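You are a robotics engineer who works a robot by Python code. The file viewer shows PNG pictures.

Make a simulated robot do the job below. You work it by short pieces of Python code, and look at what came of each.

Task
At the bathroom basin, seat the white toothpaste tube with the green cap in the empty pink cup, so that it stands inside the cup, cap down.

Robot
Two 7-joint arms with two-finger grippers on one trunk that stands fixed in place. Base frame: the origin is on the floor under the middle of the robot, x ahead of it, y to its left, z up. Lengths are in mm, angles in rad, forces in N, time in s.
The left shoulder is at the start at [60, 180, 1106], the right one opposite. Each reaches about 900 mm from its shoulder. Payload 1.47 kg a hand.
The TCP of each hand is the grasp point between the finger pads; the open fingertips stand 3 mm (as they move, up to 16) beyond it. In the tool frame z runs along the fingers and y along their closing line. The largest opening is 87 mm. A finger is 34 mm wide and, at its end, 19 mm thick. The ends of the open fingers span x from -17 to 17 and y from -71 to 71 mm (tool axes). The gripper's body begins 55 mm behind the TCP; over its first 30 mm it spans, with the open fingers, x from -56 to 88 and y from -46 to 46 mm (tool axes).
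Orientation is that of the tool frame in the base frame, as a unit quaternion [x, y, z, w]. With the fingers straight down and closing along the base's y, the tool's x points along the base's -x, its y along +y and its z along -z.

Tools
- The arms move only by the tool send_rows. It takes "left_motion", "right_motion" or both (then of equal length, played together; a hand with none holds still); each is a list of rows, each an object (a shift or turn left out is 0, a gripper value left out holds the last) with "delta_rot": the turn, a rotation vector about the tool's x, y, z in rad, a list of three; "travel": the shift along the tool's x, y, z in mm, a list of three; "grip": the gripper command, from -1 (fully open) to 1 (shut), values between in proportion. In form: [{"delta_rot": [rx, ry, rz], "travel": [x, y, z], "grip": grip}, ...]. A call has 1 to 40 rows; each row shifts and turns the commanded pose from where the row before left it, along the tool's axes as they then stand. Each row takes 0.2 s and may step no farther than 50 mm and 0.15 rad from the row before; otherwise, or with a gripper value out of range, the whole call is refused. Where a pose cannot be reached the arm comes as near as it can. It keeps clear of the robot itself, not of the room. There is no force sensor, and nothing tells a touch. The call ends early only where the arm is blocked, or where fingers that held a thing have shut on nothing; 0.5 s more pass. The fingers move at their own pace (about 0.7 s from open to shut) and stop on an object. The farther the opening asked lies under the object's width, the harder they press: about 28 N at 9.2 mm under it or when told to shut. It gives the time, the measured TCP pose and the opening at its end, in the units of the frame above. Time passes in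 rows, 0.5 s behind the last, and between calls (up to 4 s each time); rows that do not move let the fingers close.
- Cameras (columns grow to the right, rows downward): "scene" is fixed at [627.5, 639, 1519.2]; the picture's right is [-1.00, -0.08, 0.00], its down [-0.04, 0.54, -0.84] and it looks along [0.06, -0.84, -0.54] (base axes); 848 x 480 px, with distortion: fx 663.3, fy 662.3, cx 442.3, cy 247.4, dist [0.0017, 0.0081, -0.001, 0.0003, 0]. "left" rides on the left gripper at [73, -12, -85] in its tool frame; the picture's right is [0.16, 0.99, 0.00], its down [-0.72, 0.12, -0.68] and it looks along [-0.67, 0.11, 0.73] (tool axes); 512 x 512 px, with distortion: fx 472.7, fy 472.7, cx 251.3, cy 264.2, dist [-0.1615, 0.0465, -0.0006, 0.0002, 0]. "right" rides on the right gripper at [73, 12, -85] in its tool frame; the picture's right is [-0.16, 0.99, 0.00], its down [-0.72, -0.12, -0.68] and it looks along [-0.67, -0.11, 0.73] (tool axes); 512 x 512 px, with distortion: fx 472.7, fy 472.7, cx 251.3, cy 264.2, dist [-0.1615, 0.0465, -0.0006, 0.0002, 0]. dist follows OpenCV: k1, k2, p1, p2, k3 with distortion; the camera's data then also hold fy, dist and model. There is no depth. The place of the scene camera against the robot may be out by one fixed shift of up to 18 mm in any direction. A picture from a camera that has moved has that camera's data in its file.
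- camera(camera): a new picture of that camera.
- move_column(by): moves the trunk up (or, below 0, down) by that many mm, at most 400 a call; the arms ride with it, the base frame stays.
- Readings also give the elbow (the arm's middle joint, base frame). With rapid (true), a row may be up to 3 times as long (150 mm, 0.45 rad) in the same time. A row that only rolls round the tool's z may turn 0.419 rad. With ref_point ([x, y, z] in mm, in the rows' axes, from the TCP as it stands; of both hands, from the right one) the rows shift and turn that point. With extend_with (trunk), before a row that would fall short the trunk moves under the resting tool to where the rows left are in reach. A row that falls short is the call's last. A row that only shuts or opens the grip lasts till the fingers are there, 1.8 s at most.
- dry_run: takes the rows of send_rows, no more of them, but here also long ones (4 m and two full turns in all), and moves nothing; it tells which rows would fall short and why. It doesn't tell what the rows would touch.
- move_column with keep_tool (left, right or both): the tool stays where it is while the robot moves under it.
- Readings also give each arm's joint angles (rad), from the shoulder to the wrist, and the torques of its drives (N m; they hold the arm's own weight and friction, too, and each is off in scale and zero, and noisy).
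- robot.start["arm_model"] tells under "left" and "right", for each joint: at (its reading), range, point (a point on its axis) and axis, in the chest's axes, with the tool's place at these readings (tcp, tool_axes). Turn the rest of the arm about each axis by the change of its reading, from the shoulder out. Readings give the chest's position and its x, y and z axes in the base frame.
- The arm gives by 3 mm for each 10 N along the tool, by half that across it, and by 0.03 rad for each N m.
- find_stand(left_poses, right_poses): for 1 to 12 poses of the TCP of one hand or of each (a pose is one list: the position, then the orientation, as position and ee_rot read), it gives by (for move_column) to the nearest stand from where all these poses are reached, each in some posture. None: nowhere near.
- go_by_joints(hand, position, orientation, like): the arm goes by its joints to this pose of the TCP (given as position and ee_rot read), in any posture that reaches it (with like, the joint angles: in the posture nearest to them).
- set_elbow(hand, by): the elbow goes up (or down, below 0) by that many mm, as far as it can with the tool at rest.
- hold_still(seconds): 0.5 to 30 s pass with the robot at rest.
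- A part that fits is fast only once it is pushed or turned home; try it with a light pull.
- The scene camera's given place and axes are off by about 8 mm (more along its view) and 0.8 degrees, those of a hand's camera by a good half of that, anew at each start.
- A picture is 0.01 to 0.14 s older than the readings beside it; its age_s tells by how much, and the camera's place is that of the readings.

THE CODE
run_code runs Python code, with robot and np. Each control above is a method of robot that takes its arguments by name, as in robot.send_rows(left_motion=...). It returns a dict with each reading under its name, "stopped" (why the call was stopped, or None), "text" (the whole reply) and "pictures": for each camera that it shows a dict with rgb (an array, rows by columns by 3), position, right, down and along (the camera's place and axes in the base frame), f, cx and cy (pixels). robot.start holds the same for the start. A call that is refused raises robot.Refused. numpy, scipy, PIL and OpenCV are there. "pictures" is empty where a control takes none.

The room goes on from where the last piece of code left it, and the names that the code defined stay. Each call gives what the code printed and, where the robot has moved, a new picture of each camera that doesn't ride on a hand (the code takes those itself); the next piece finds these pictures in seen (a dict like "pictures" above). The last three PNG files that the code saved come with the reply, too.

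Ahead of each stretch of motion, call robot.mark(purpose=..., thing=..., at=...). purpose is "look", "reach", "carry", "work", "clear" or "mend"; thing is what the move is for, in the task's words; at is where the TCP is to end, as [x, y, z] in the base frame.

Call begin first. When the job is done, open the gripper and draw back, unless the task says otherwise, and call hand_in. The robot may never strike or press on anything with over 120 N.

Request:
begin()

```text
The code runs in /workdir/runs/start0.
clock: 0.0
left_position: [509.2, 233.7, 1292.2]
left_ee_rot: [0.0, 1.0, 0.0, 0.0]
left_grip_width: 86.9
left_joint angles: [-0.154, 0.229, 0.023, 1.374, -0.349, 1.602, 0.176]
left_joint torques: [-4.71, -12.53, 4.13, -6.63, -0.02, 0.12, -0.11]
left_elbow: [178.3, 279.2, 1434.8]
right_position: [583.7, -208.0, 1272.9]
right_ee_rot: [0.0, 1.0, 0.0, 0.0]
right_grip_width: 86.8
right_joint angles: [-0.349, 0.476, -0.276, 1.101, -0.223, 1.614, 0.094]
right_joint torques: [-6.0, -11.43, 1.33, -11.41, -0.04, 0.08, -0.01]
right_elbow: [249.1, -229.8, 1417.4]
trunk travel left (down, up): [-106.0, 124.0]
chest position: [29.5, -1.4, 1106.1]
chest axes: [[1.0, 0.0, 0.0], [0.0, 1.0, 0.0], [0.0, 0.0, 1.0]]
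at 0 s; pictures: scene
```

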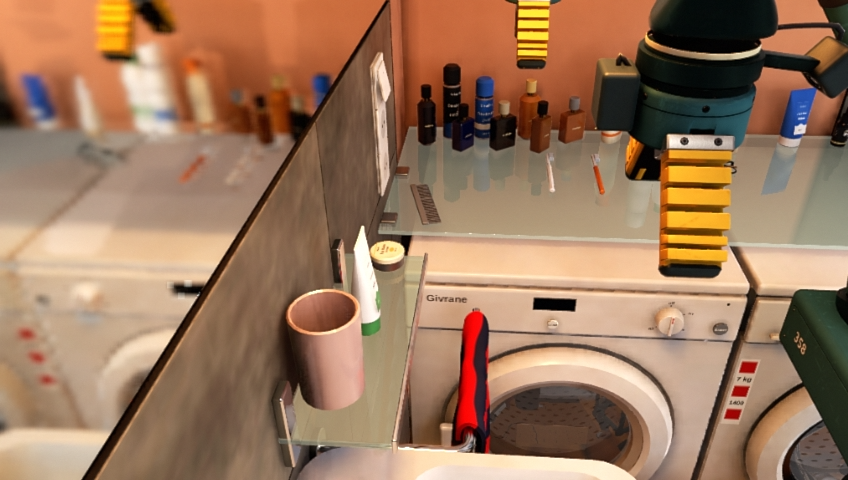

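```python
from PIL import Image
import cv2
print(robot.start.keys())
print(robot.start['arm_model'])
P={}
for c in ['scene','left','right']:
    r=robot.camera(camera=c)
    p=r['pictures'][c]; P[c]=p
    print(c,{k:v for k,v in p.items() if k!='rgb'})
    im=Image.fromarray(p['rgb'])
    im=im.resize((im.width*2,im.height*2),Image.LANCZOS)
    im.save(c+'.png')
print(r['text'])
```

```text
dict_keys(['stopped', 'text', 'clock', 'left_position', 'left_ee_rot', 'left_grip_width', 'left_joint angles', 'left_joint torques', 'left_elbow', 'right_position', 'right_ee_rot', 'right_grip_width', 'right_joint angles', 'right_joint torques', 'right_elbow', 'trunk travel left (down, up)', 'chest position', 'chest axes', 'pictures', 'arm_model'])
{'left': {'at': [-0.15411, 0.22899, 0.02321, 1.37305, -0.34976, 1.60186, 0.1768], 'range': [[-2.25147, 2.25147], [-1.46608, 2.05949], [-2.56563, 2.56563], [0.03491, 2.56563], [-2.86234, 2.86234], [-2.00713, 2.00713], [-3.00197, 3.00197]], 'point': [[30.0, 122.9, -155.6], [30.0, 179.7, 0.0], [54.5, 212.6, 101.2], [147.6, 280.4, 331.6], [254.6, 274.3, 370.2], [479.4, 234.1, 377.3], [479.4, 234.1, 307.3]], 'axis': [[0.0, 0.3429, 0.9394], [0.1535, 0.9282, -0.3388], [-0.2242, -0.3012, -0.9268], [0.1757, 0.9229, -0.3425], [-0.984, 0.1758, -0.0311], [0.1759, 0.9844, 0.0], [0.0, 0.0, 1.0]], 'slides': [False, False, False, False, False, False, False], 'tcp': [479.4, 234.1, 184.9], 'tool_axes': [[-1.0, 0.0, 0.0], [0.0, 1.0, 0.0], [0.0, 0.0, -1.0]]}, 'right': {'at': [-0.34872, 0.477, -0.27629, 1.10078, -0.2227, 1.61426, 0.09372], 'range': [[-2.25147, 2.25147], [-1.46608, 2.05949], [-2.56563, 2.56563], [0.03491, 2.56563], [-2.86234, 2.86234], [-2.00713, 2.00713], [-3.00197, 3.00197]], 'point': [[30.0, -122.9, -155.6], [30.0, -179.7, 0.0], [77.1, -196.9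, 97.0], [220.7, -230.0, 308.3], [326.8, -228.4, 349.5], [554.1, -207.0, 359.4], [554.1, -207.0, 289.4]], 'axis': [[0.0, 0.3429, -0.9394], [-0.3417, 0.8828, 0.3223], [0.4314, -0.1573, 0.8883], [-0.1009, 0.9701, 0.2208], [0.9947, 0.0936, 0.0434], [-0.0937, 0.9956, 0.0001], [0.0, 0.0001, -1.0]], 'slides': [False, False, False, False, False, False, False], 'tcp': [554.1, -207.0, 167.0], 'tool_axes': [[-1.0, 0.0, 0.0], [0.0, 1.0, 0.0001], [0.0, 0.0001, -1.0]]}}
scene {'position': array([ 627.5,  639. , 1519.2]), 'right': array([-0.9971, -0.0762,  0.    ]), 'down': array([-0.0409,  0.5356, -0.8435]), 'along': array([ 0.0643, -0.841 , -0.5372]), 'f': 663.3, 'cx': 442.3, 'cy': 247.4, 'fy': 662.3, 'dist': array([ 0.0017,  0.0081, -0.001 ,  0.0003,  0.    ]), 'model': 'radial', 'age_s': 0.066}
left {'position': array([ 437. ,  221.3, 1377.8]), 'right': array([-1.581e-01,  9.874e-01,  5.000e-04]), 'down': array([0.7237, 0.1155, 0.6803]), 'along': array([ 0.6718,  0.1079, -0.7329]), 'f': 472.7, 'cx': 251.3, 'cy': 264.2, 'fy': 472.7, 'dist': array([-0.1615,  0.0465, -0.0006,  0.0002,  0.    ]), 'model': 'radial', 'age_s': 0.029}
right {'position': array([ 509.3, -193.7, 1358.5]), 'right': array([0.1576, 0.9875, 0.0023]), 'down': array([ 0.7242, -0.1172,  0.6795]), 'along': array([ 0.6712, -0.1054, -0.7336]), 'f': 472.7, 'cx': 251.3, 'cy': 264.2, 'fy': 472.7, 'dist': array([-0.1615,  0.0465, -0.0006,  0.0002,  0.    ]), 'model': 'radial', 'age_s': 0.044}
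taken
at 0 s; pictures: scene.png, left.png, right.png
```

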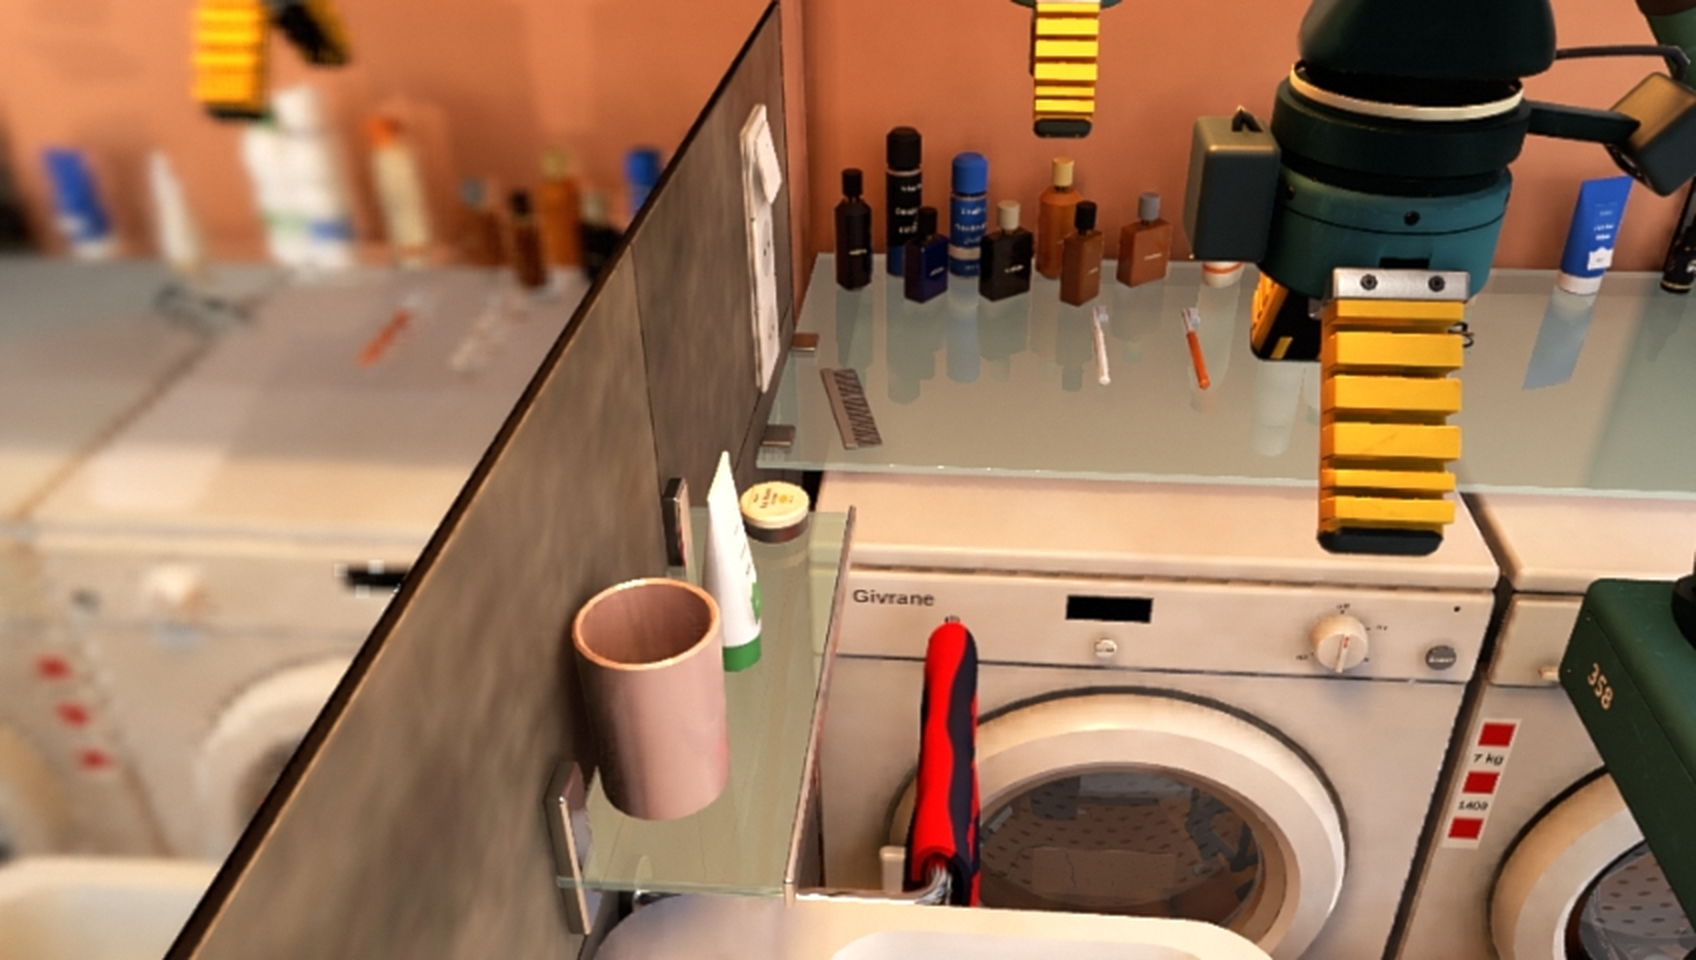

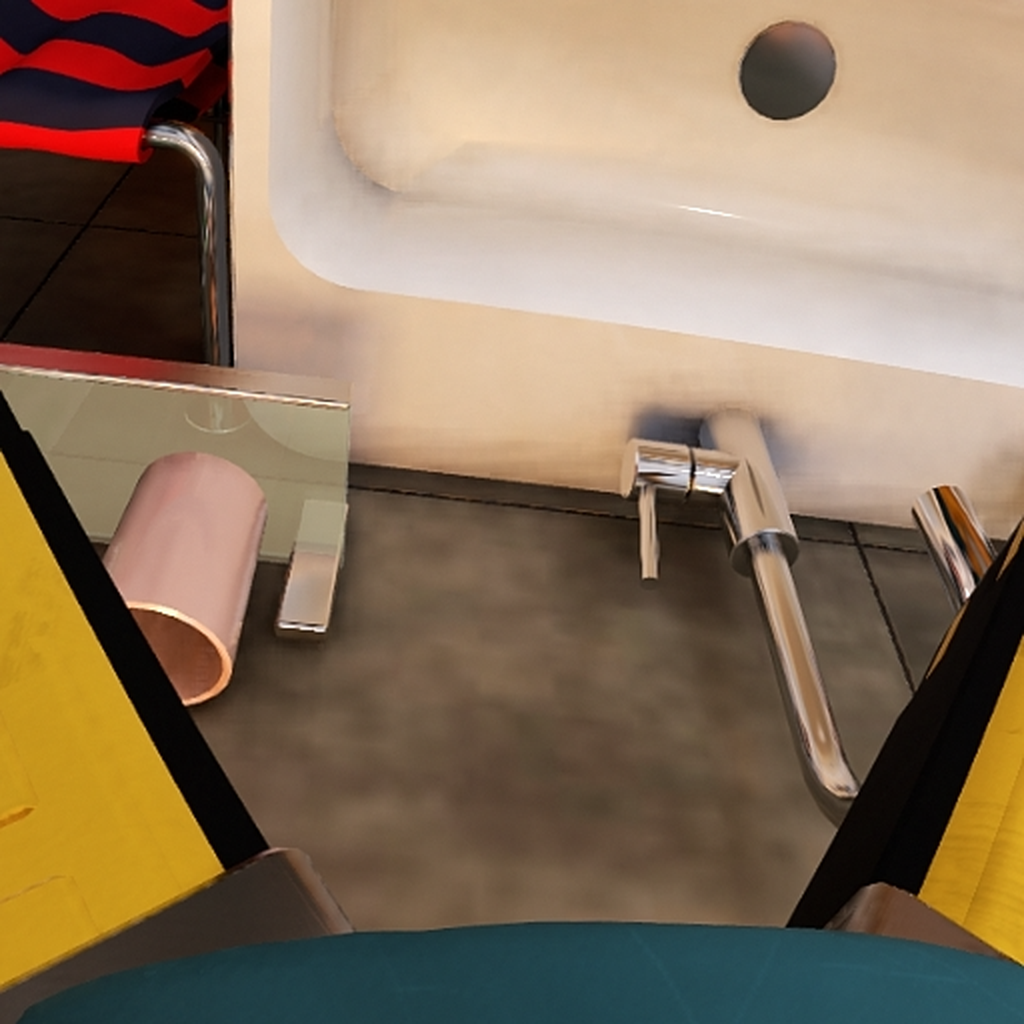

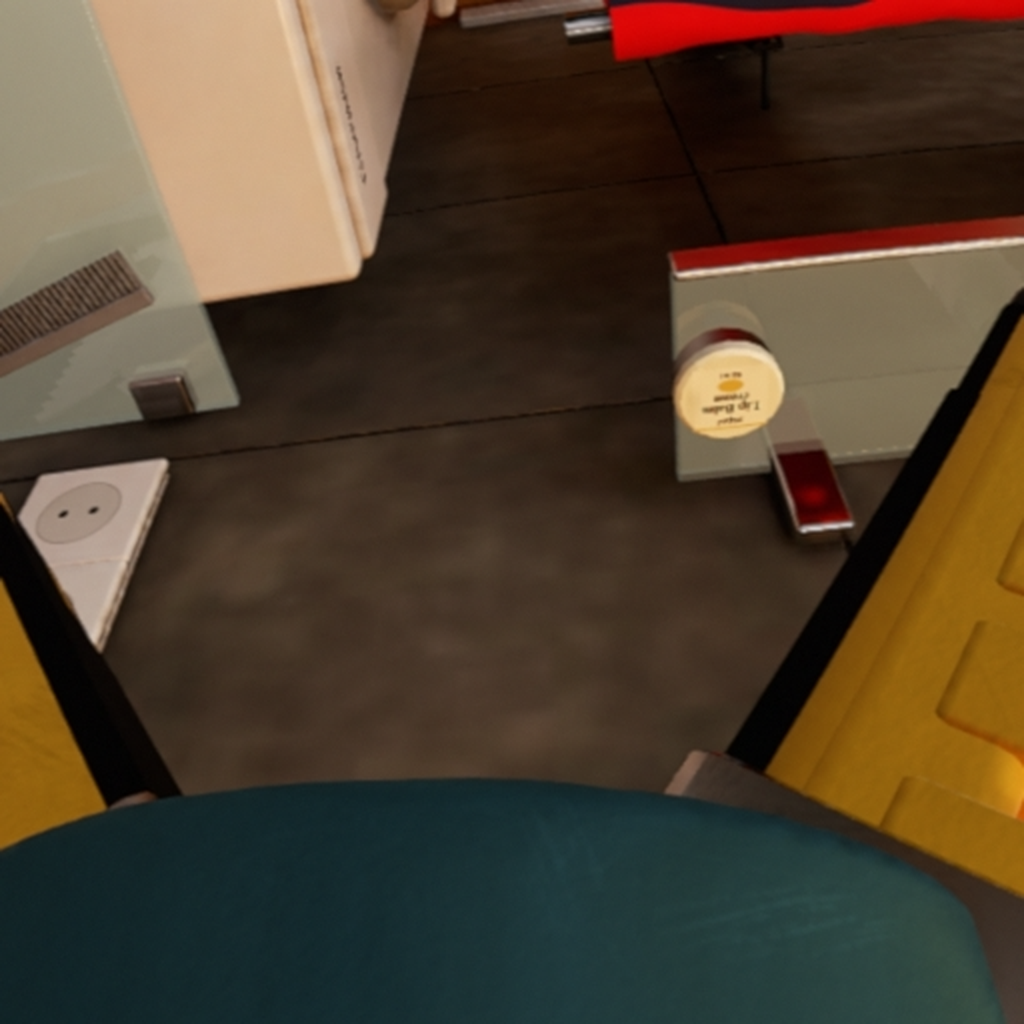

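```python
from scipy.spatial.transform import Rotation as R
def K(p): return np.array([[p['f'],0,p['cx']],[0,p.get('fy',p['f']),p['cy']],[0,0,1]])
def ray(p,u,v):
    n=cv2.undistortPointsIter(np.array([[[u,v]]],float),K(p),np.array(p['dist'],float),None,None,(cv2.TERM_CRITERIA_COUNT|cv2.TERM_CRITERIA_EPS,100,1e-9))[0,0]
    d=n[0]*p['right']+n[1]*p['down']+p['along']
    return np.array(p['position'],float),d/np.linalg.norm(d)
def proj(p,X):
    X=np.atleast_2d(np.array(X,float))-p['position']
    M=np.array([p['right'],p['down'],p['along']])
    c=X@M.T
    uv,_=cv2.projectPoints(c,np.zeros(3),np.zeros(3),K(p),np.array(p['dist'],float))
    return uv[:,0]
def tri(*rs):
    A=np.zeros((3,3));b=np.zeros(3)
    for o,d in rs:
        M=np.eye(3)-np.outer(d,d);A+=M;b+=M@o
    X=np.linalg.solve(A,b)
    return X,[np.linalg.norm(np.cross(X-o,d)) for o,d in rs]
def onz(p,u,v,z):
    o,d=ray(p,u,v);return o+d*(z-o[2])/d[2]
def crop(p,x0,y0,x1,y1,s,name,grid=10):
    from PIL import ImageDraw
    im=Image.fromarray(p['rgb']).crop((x0,y0,x1,y1)).resize(((x1-x0)*s,(y1-y0)*s),Image.BICUBIC)
    dr=ImageDraw.Draw(im)
    for x in range((x0//grid+1)*grid,x1,grid):
        X=(x-x0+.5)*s; dr.line([(X,0),(X,8)],fill='cyan'); dr.text((X-8,9),str(x),fill='cyan')
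    for y in range((y0//grid+1)*grid,y1,grid):
        Y=(y-y0+.5)*s; dr.line([(0,Y),(8,Y)],fill='cyan'); dr.text((10,Y-5),str(y),fill='cyan')
    im.save(name);return im
crop(P['scene'],260,210,450,470,5,'a.png')
crop(P['left'],0,160,200,370,5,'b.png')
crop(P['right'],320,90,512,290,5,'c.png')
```

```text
at 0 s; pictures: a.png, b.png, c.png
```

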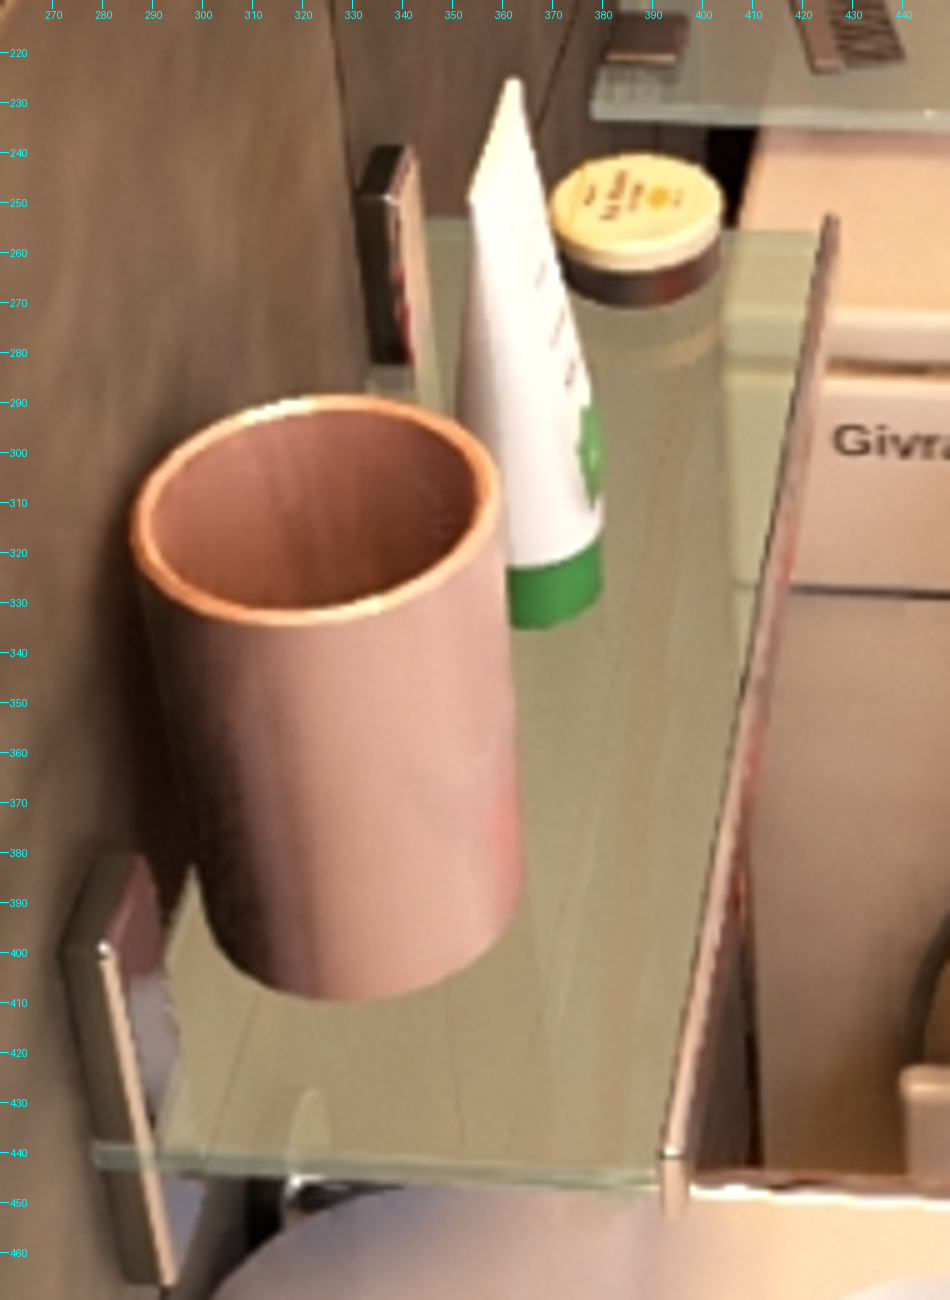

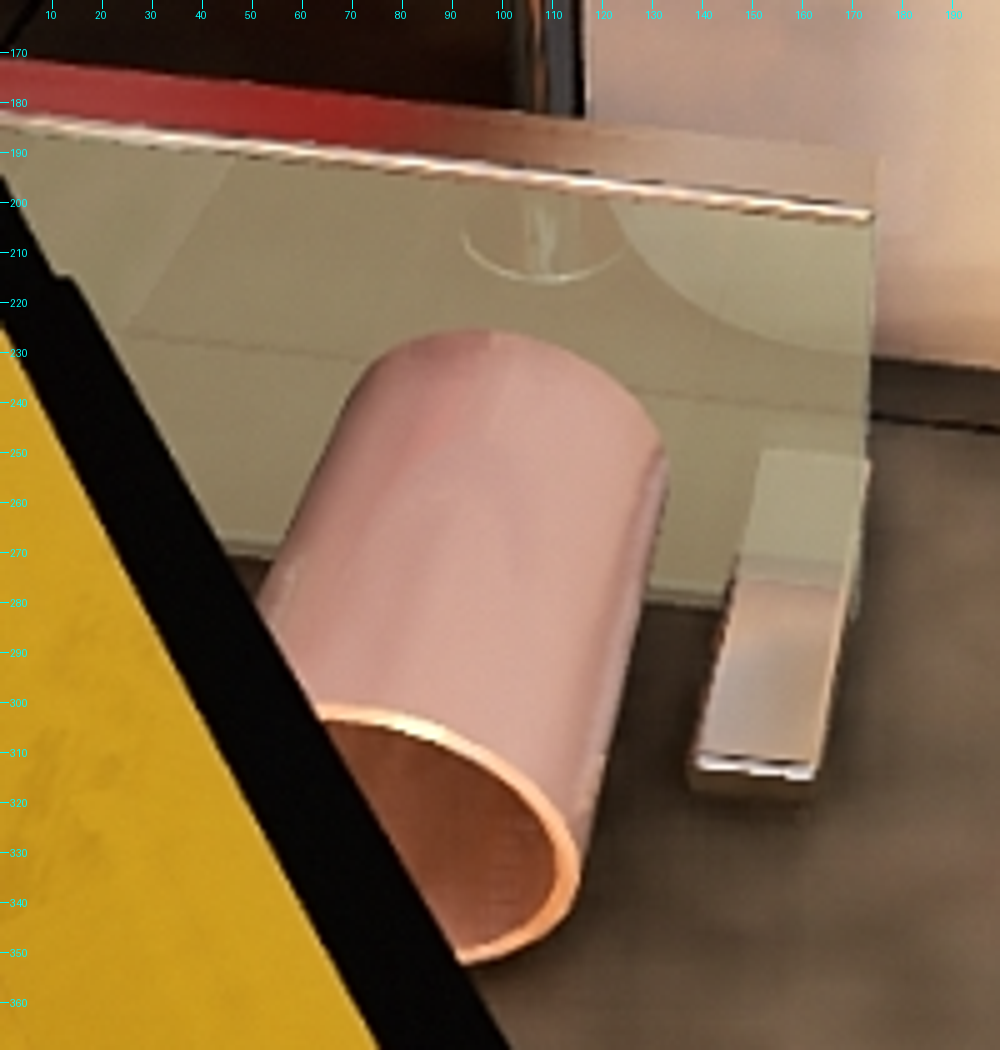

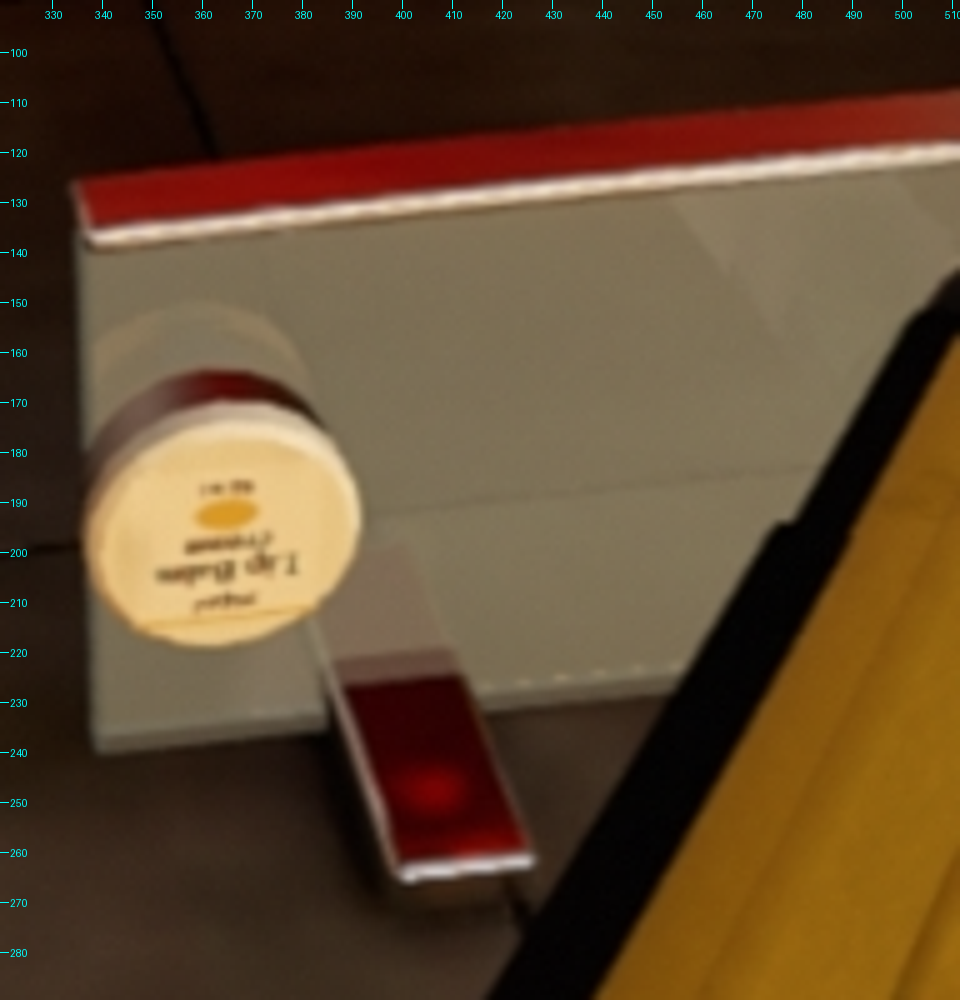

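```python
S,L,Rr=P['scene'],P['left'],P['right']
print('rail L top',tri(ray(S,394,440.5),ray(L,173.5,202.5)))
print('bracket L top front',tri(ray(S,280.5,399.5),ray(L,161.5,314)))
print('bracket L top front2',tri(ray(S,287,381),ray(L,139.5,312)))
print('rail R top',tri(ray(S,425.5,253),ray(Rr,338,137)))
print('jar',tri(ray(S,387,249.5),ray(Rr,364,197)))
print('bracket R top',tri(ray(S,337.5,249),ray(Rr,426,261.5)))
print('bracket R top2',tri(ray(S,341,239),ray(Rr,399.5,264.5)))
print('cup rim centre',tri(ray(S,322.5,311.5),ray(L,80,326)))
```

```text
rail L top (array([ 710.96562714,  189.57906642, 1002.26368713]), [np.float64(1.2470480212044008), np.float64(1.2470480212041937)])
bracket L top front (array([ 820.38386492,  188.25451329, 1050.33810375]), [np.float64(1.9716433035053078), np.float64(1.9716433035053675)])
bracket L top front2 (array([ 819.95437678,  164.99894396, 1051.91524197]), [np.float64(1.4553627975912433), np.float64(1.455362797591207)])
rail R top (array([ 708.71889163, -151.21112327, 1001.54798023]), [np.float64(3.834972129086341), np.float64(3.8349721290865677)])
jar (array([ 761.6068494 , -132.48853031, 1017.07069192]), [np.float64(3.026102345341062), np.float64(3.0261023453408877)])
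bracket R top (array([ 818.639369  ,  -80.66135979, 1048.33806022]), [np.float64(2.4957424974914133), np.float64(2.495742497491394)])
bracket R top2 (array([ 818.87738833, -105.25978233, 1048.31918964]), [np.float64(2.802925274458149), np.float64(2.802925274458319)])
cup rim centre (array([ 789.30637733,  117.8776352 , 1103.90555548]), [np.float64(0.5853764734838193), np.float64(0.5853764734838904)])
at 0 s; pictures: none, as the robot has not moved
```

```python
from scipy.optimize import least_squares
def circ(c,r,n=720):
    t=np.linspace(0,2*np.pi,n);return np.c_[c[0]+r*np.cos(t),c[1]+r*np.sin(t),np.full(n,c[2])]
def cres(p,c,r,pts):
    uv=proj(p,circ(c,r,3000))
    return [np.min(np.linalg.norm(uv-np.array(q),axis=1)) for q in pts]
def sc(x0,y0,s,pts): return [(x0+a/s-.5,y0+b/s-.5) for a,b in pts]
rimS=sc(260,210,5,[(132,535),(150,480),(210,425),(340,394),(440,412),(500,490),(470,560),(400,606),(290,627),(200,615),(150,580)])
rimL=sc(0,160,5,[(320,703),(400,708),(480,738),(545,790),(580,870),(560,925),(510,955),(465,965)])
botS=sc(260,210,5,[(215,935),(250,977),(300,996),(350,1001),(420,990),(480,955),(515,910)])
botL=sc(0,160,5,[(375,365),(420,338),(480,329),(540,338),(600,368),(650,415)])
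def f(v):
    x,y,zt,zb,rt,rb=v
    return np.r_[cres(S,(x,y,zt),rt,rimS),cres(L,(x,y,zt),rt,rimL),cres(S,(x,y,zb),rb,botS),cres(L,(x,y,zb),rb,botL)]
o=least_squares(f,[787,118,1103,995,37,37],diff_step=1e-4);print(o.x,np.round(o.fun,1))
for z in (990,995,1000):
    print(z,'cap front',onz(S,367,335,z),'cap right',onz(S,380,326.5,z),'shelf corner',onz(S,279,438,z),onz(L,170,283,z),onz(Rr,339,240,z))
crop(S,340,215,400,345,9,'a.png',5)
```

```text
[ 789.74323458  115.9830222  1104.59430263  998.76311779   37.06094697
   35.09779874] [0.7 1.7 0.7 0.4 0.  0.6 1.7 2.2 2.1 2.3 1.1 1.2 1.  1.5 2.5 2.4 0.3 1.6
 2.2 1.5 0.1 0.3 0.7 1.4 1.2 0.9 1.3 0.5 0.3 0.7 1.6 1.9]
990 cap front [767.88781505  17.92237558 990.        ] cap right [7.54490447e+02 4.25535558e-01 9.90000000e+02] shelf corner [829.72506923 185.89280196 990.        ] [837.05448697 189.32631627 990.        ] [ 827.51787365 -152.9644415   990.        ]
995 cap front [766.56139956  23.79045593 995.        ] cap right [753.29061327   6.45892997 995.        ] shelf corner [827.81440153 190.17386015 995.        ] [831.89648688 189.73856077 995.        ] [ 823.20012774 -153.51716278  995.        ]
1000 cap front [ 765.23498408   29.65853628 1000.        ] cap right [ 752.09077911   12.49232438 1000.        ] shelf corner [ 825.90373383  194.45491833 1000.        ] [ 826.73848679  190.15080528 1000.        ] [ 818.88238183 -154.06988407 1000.        ]
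at 0 s; pictures: a.png
```

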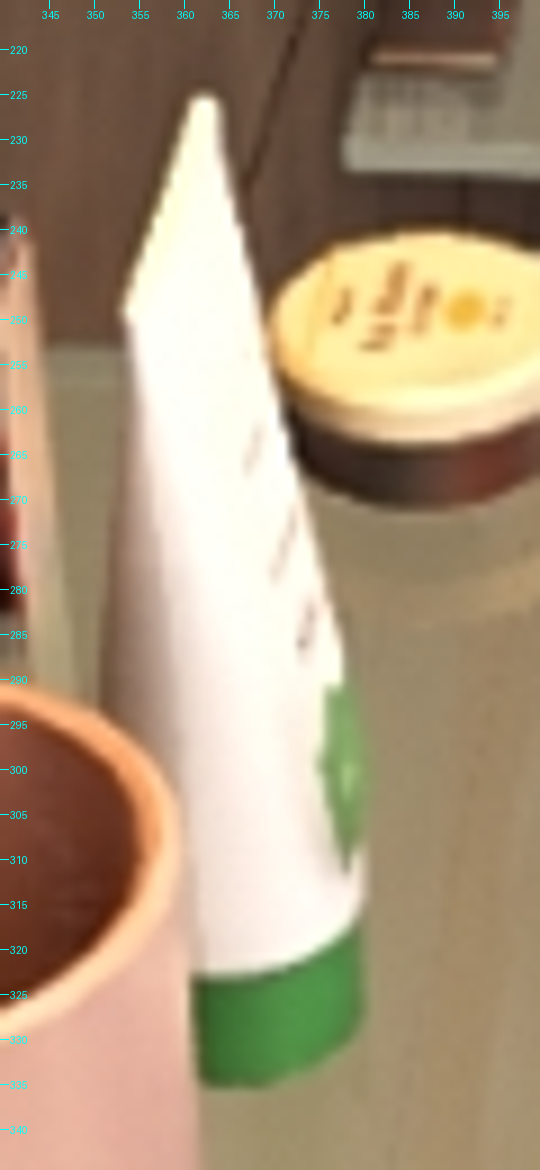

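```python
def onplane(p,u,v,n,d0):
    o,d=ray(p,u,v);n=np.array(n,float);return o+d*(d0-o@n)/(d@n)
capS=sc(340,215,9,[(200,1084),(240,1088),(290,1080),(330,1060),(360,1030)])
for z in (994,997,1000):
    o=least_squares(lambda v:np.r_[cres(S,(v[0],v[1],z),v[2],capS),proj(S,circ((v[0],v[1],z),v[2]))[:,0].max()-380.2],[768,8,17],diff_step=1e-3);print(z,o.x,np.round(o.fun,1))
    t=onplane(S,357.8,236.5,(0,1,0),o.x[1]);print(' top',t,onz(S,354,248.5,t[2]),onz(S,362,225,t[2]))
# mirror: right fingertip and its reflection
print('right fingertip',proj(S,[[583.7,-208+65,1270]]),'left',proj(S,[[509.2,233.7+65,1289]]))
print('refl',onplane(S,116,57,(0,1,0),-208+65))
for x in (810,820,828):
    print('mirror edge',onplane(S,90,478,(1,0,0),x),onplane(S,388,3,(1,0,0),x))
# finger edges in tool frame
T0=np.array(robot.start['left_position']);R0=R.from_quat(robot.start['left_ee_rot'])
for uv in [(135,425),(93,352),(50,281),(15,215),(10,214),(0,194),(394,461),(450,358),(511,262)]:
    X=onplane(L,*uv,(1,0,0),T0[0]-15);print(uv,R0.inv().apply(X-T0))
crop(S,580,0,848,300,4,'a.png',20)
```

```text
994 [769.60327255   6.92915581  16.43009397] [0.  0.  0.  0.1 0.  0. ]
 top [ 771.95869001    6.92915581 1125.45717893] [ 771.49738295   32.27971276 1125.45717893] [ 771.77694168  -18.84158178 1125.45717893]
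997 [768.83420606  10.49764093  16.3825867 ] [0.  0.  0.1 0.1 0.  0. ]
 top [ 771.14311895   10.49764093 1127.68013449] [ 770.68441629   35.70507614 1127.68013449] [ 770.96239672  -15.12760269 1127.68013449]
1000 [767.95989565  14.14618242  16.24518956] [0.  0.  0.  0.1 0.  0. ]
 top [ 770.30925116   14.14618242 1129.95296044] [ 769.85321133   39.20728504 1129.95296044] [ 770.12957804  -11.33030319 1129.95296044]
right fingertip [[529.22884824  73.50867336]] left [[679.70946757 274.90218018]]
refl [1089.78747474 -143.         1277.85808888]
mirror edge [ 810.          445.53807326 1257.40076563] [ 810.         -531.3131429  1262.49274831]
mirror edge [ 820.          434.93741974 1243.0556021 ] [ 820.         -595.43989046 1248.42659754]
mirror edge [ 828.          426.45689692 1231.57947128] [ 828.         -646.7412885  1237.17367691]
(135, 425) [ 15.         -18.43526301 -56.2990958 ]
(93, 352) [ 15.         -26.23736652 -45.63888262]
(50, 281) [ 15.         -36.33633745 -32.84629434]
(15, 215) [ 15.        -47.9524658 -17.2988039]
(10, 214) [ 15.         -48.97349996 -17.17608347]
(0, 194) [ 15.         -53.24751657 -11.43746564]
(394, 461) [ 15.          16.27155887 -58.94584002]
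(450, 358) [ 15.          30.3366466  -40.50986439]
(511, 262) [ 15.          54.73327494 -12.67621445]
at 0 s; pictures: a.png
```

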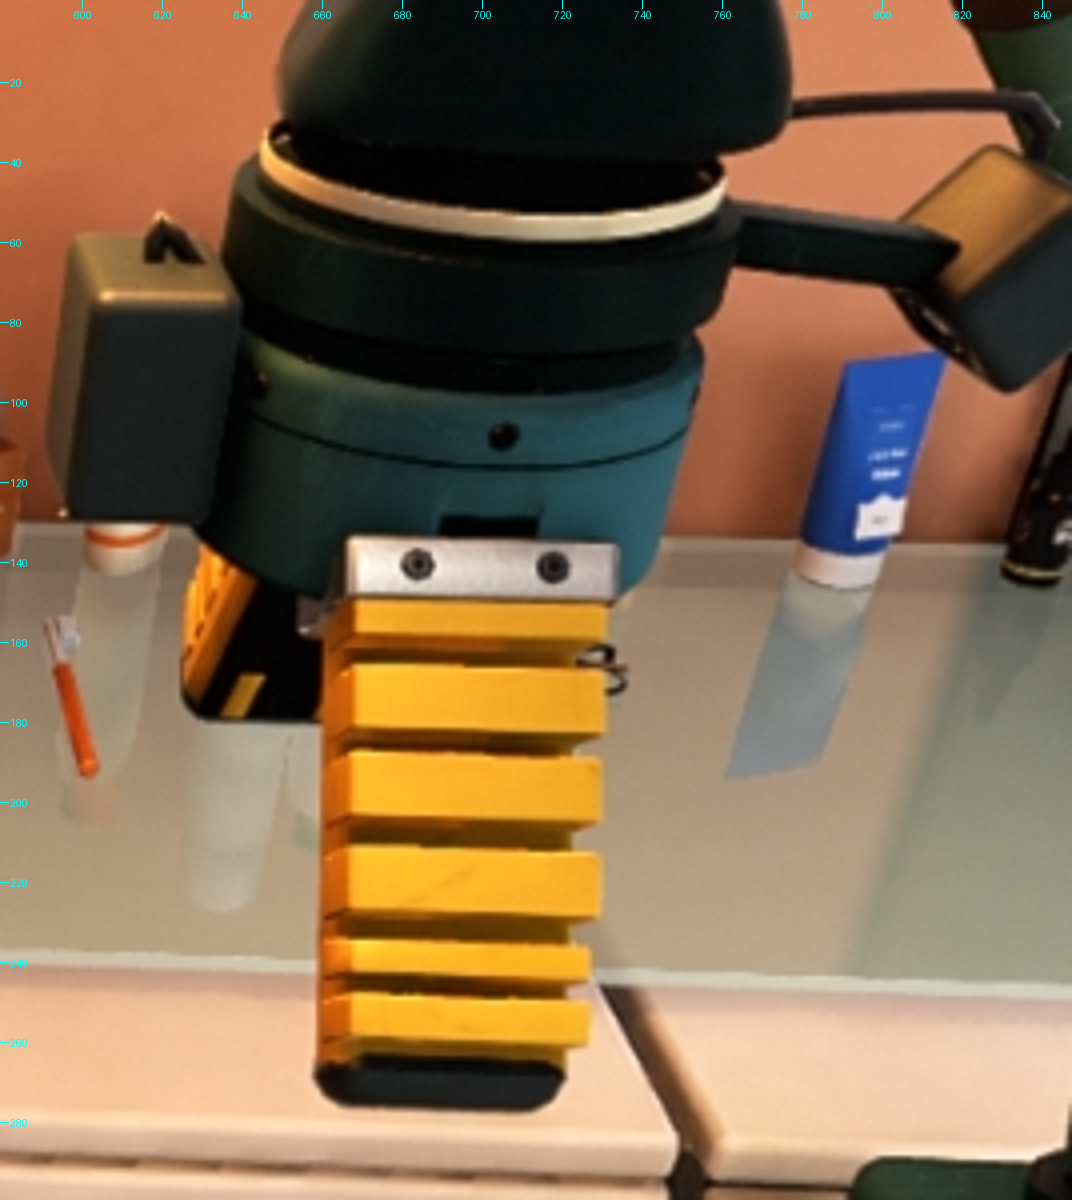

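```python
from scipy.spatial.transform import Slerp
from scipy.interpolate import CubicSpline
def ori(pitch,yaw=0):
    th=np.radians(pitch)
    z=np.array([np.cos(th),0,-np.sin(th)]);y=np.array([0,1.,0]);x=np.cross(y,z)
    return R.from_euler('z',yaw,degrees=True)*R.from_matrix(np.c_[x,y,z])
def g_of(w): return 1-2*w/87.
def rows_from(p0,r0,poses,grips=None):
    rows=[];p=np.array(p0,float);r=r0
    for i,(q,s) in enumerate(poses):
        row={'travel':[float(a) for a in r.inv().apply(np.array(q)-p)],'delta_rot':[float(a) for a in (r.inv()*s).as_rotvec()]}
        if grips is not None and grips[i] is not None: row['grip']=float(grips[i])
        rows.append(row);p=np.array(q,float);r=s
    return rows
def ease(n):
    t=np.arange(1,n+1)/n;return (1-np.cos(np.pi*t))/2
def bez(pts,s):
    pts=[np.array(a,float) for a in pts]
    while len(pts)>1: pts=[a*(1-s)+b*s for a,b in zip(pts[:-1],pts[1:])]
    return pts[0]
def path(pts,r0,r1,n):
    sl=Slerp([0,1],R.concatenate([r0,r1]))
    return [(bez(pts,s),sl(s)) for s in ease(n)]
def show(r):
    print('stopped',r['stopped'])
    for k in ['clock','left_position','left_ee_rot','left_grip_width','left_joint angles','left_joint torques','left_elbow','right_position','chest position']: print(k,r.get(k))
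RG=ori(40)
G=np.array([770,10,1125.])
PRE=G-65*RG.apply([0,0,1])
ps=path([T0,PRE-70*RG.apply([0,0,1]),PRE],R0,RG,14)
extra=[(G,RG),(G+[0,0,125],RG),(np.array([788,116,1250.]),RG),(np.array([788,116,1130.]),RG),(np.array([700,116,1210.]),RG)]
d=robot.dry_run(left_motion=rows_from(T0,R0,ps+extra));print(d['text'])
```

```text
every row is in reach
at 0 s; pictures: scene
```

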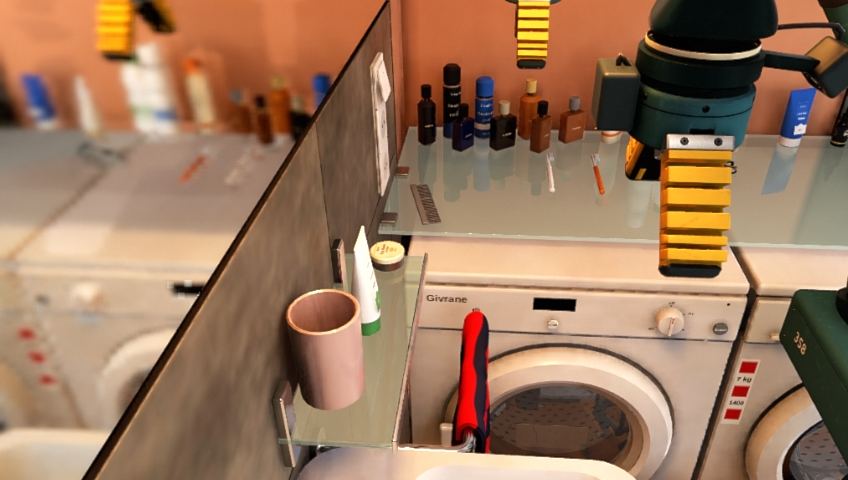

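```python
robot.mark(purpose='reach',thing='white toothpaste tube with the green cap',at=[float(a) for a in PRE])
r=robot.send_rows(left_motion=rows_from(T0,R0,ps,[g_of(72)]*len(ps)));show(r)
cmdP,cmdR=PRE.copy(),RG
def snap(c):
    return robot.camera(camera=c)['pictures'][c]
L1=snap('left');S1=snap('scene');r1=r
crop(L1,0,0,512,512,2,'a.png',20);crop(S1,270,90,560,420,3,'b.png',20)
```

```text
stopped None
clock 3.3
left_position [721.7, 9.9, 1165.6]
left_ee_rot [0.002, 0.906, -0.001, 0.423]
left_grip_width 72.6
left_joint angles [-0.571, 0.684, -0.251, 1.464, -1.026, 0.466, 1.087]
left_joint torques [-7.12, -18.06, 2.0, -7.38, -0.48, -0.37, -0.07]
left_elbow [281.8, 147.3, 1391.5]
right_position [583.6, -208.0, 1272.9]
chest position [29.4, -1.5, 1106.1]
at 3 s; pictures: scene, a.png, b.png
```

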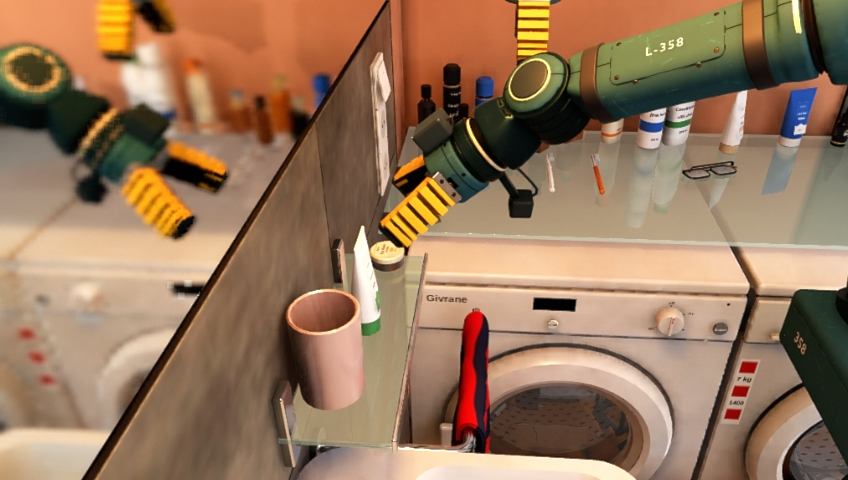

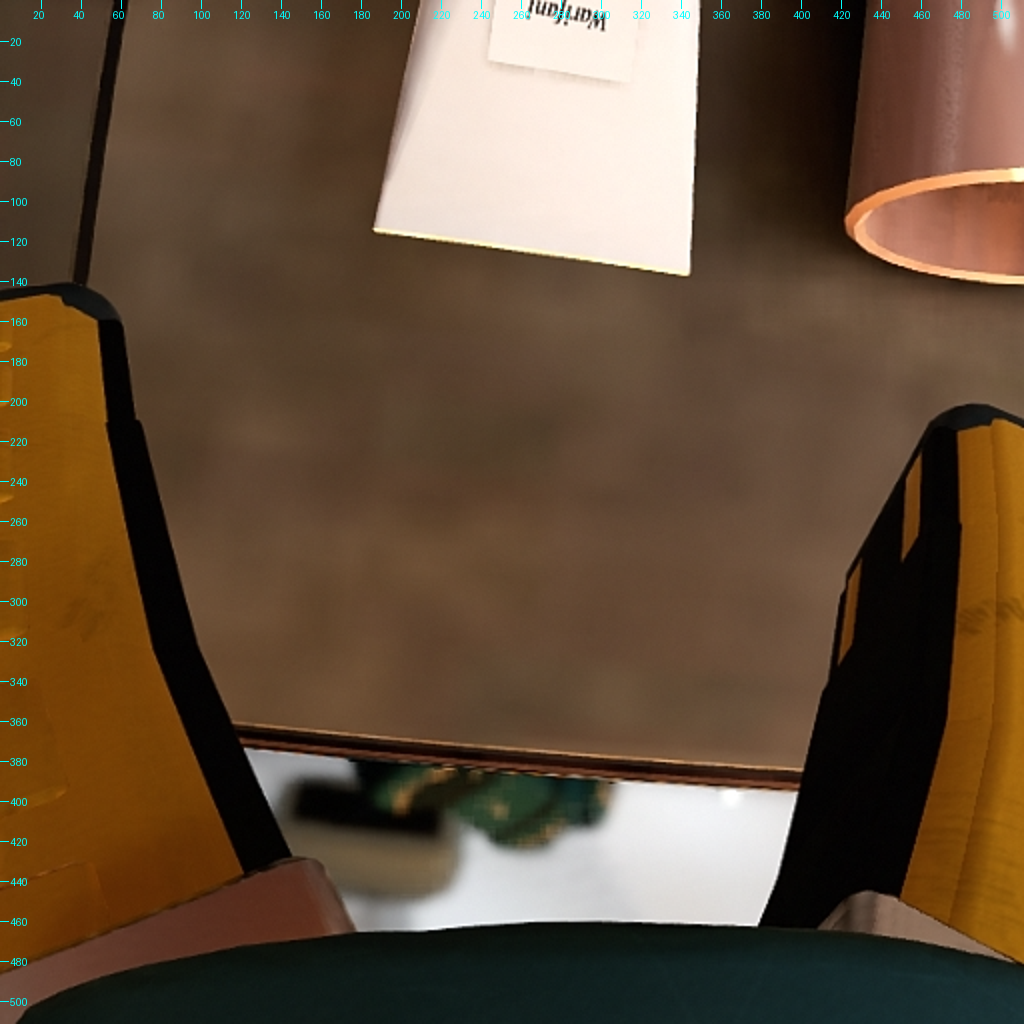

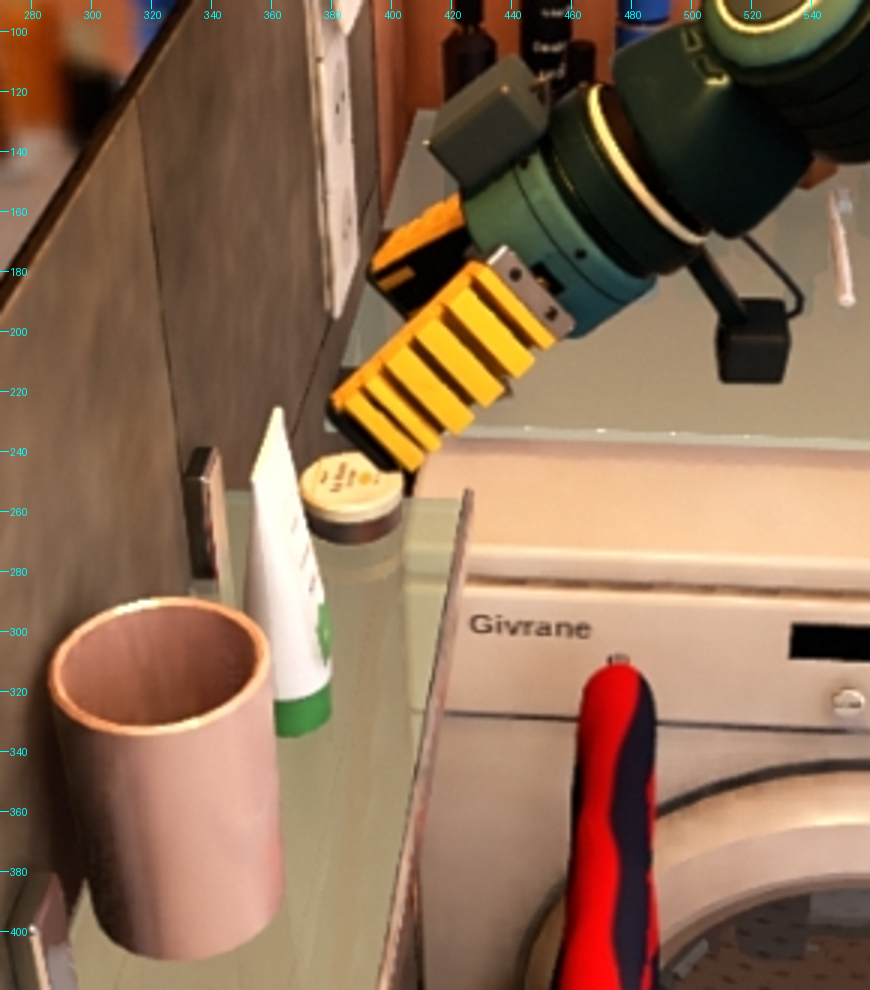

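```python
T1=np.array(r1['left_position']);R1=R.from_quat(r1['left_ee_rot'])
a=tri(ray(S1,354.3,248.5),ray(L1,344.5,137));b=tri(ray(S1,362,225),ray(L1,186.5,115));print(a,b,(a[0]+b[0])/2,np.linalg.norm(a[0]-b[0]))
def ontool(p,T,Rm,u,v,ax,val):
    n=Rm.apply(np.eye(3)[ax]);X=onplane(p,u,v,n,n@T+val);return Rm.inv().apply(X-T)
for uv in [(60,160),(67,209),(70,210),(99,320),(145,427),(463,214),(466,270),(45,144),(480,202)]:
    print(uv,ontool(L1,T1,R1,*uv,0,15).round(1),ontool(L1,T1,R1,*uv,0,17).round(1))
rimL1=[(422,110),(428,101),(445,92),(470,87),(500,84.5),(430,122),(450,132),(475,138.5),(505,141.5)]
print(np.round(cres(L1,(789.7,116,1104.6),37,rimL1),1))
from PIL import ImageDraw
def overlay(p,x0,y0,x1,y1,s,name,pts,grid=10):
    im=crop(p,x0,y0,x1,y1,s,name,grid);dr=ImageDraw.Draw(im)
    for u,v in proj(p,pts):
        X,Y=(u-x0+.5)*s,(v-y0+.5)*s;dr.ellipse([X-2,Y-2,X+2,Y+2],fill='magenta')
    im.save(name)
pts=[T1+R1.apply([x,y,z]) for x in(-16,16) for y in (-36.3,36.3,55) for z in (10,)]
overlay(S1,340,140,480,270,7,'a.png',pts)
crop(L1,380,180,512,460,4,'b.png')
g=L1.copy();g['rgb']=(255*(L1['rgb']/255.)**.45).astype(np.uint8);crop(g,0,0,512,512,2,'c.png',20)
```

```text
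(array([ 768.64713295,   40.44167398, 1127.91857116]), [np.float64(2.546543954491355), np.float64(2.5465439544911055)]) (array([ 770.47524171,  -13.46620496, 1126.95171006]), [np.float64(1.5053594527684426), np.float64(1.5053594527686802)]) [ 769.56118733   13.48773451 1127.43514061] 53.94753204562727
(60, 160) [ 15.  -44.9   1.6] [ 17.  -43.7  -1.5]
(67, 209) [ 15.  -38.4 -15. ] [ 17.  -37.5 -17.5]
(70, 210) [ 15.  -37.8 -15.2] [ 17.  -36.9 -17.7]
(99, 320) [ 15.  -26.4 -40.6] [ 17.  -25.9 -42.2]
(145, 427) [ 15.  -17.  -57.2] [ 17.  -16.8 -58.2]
(463, 214) [15.  48.1  1.8] [17.  46.  -1.3]
(466, 270) [ 15.   41.2 -18.7] [ 17.   39.3 -21.1]
(45, 144) [ 15.  -50.2   7.5] [ 17.  -48.8   4.2]
(480, 202) [15.  55.6  8.6] [17.  53.1  5.2]
[ 1.9  7.7 11.9 13.3 14.6 12.5 10.6  8.6  7.9]
at 3 s; pictures: a.png, b.png, c.png
```

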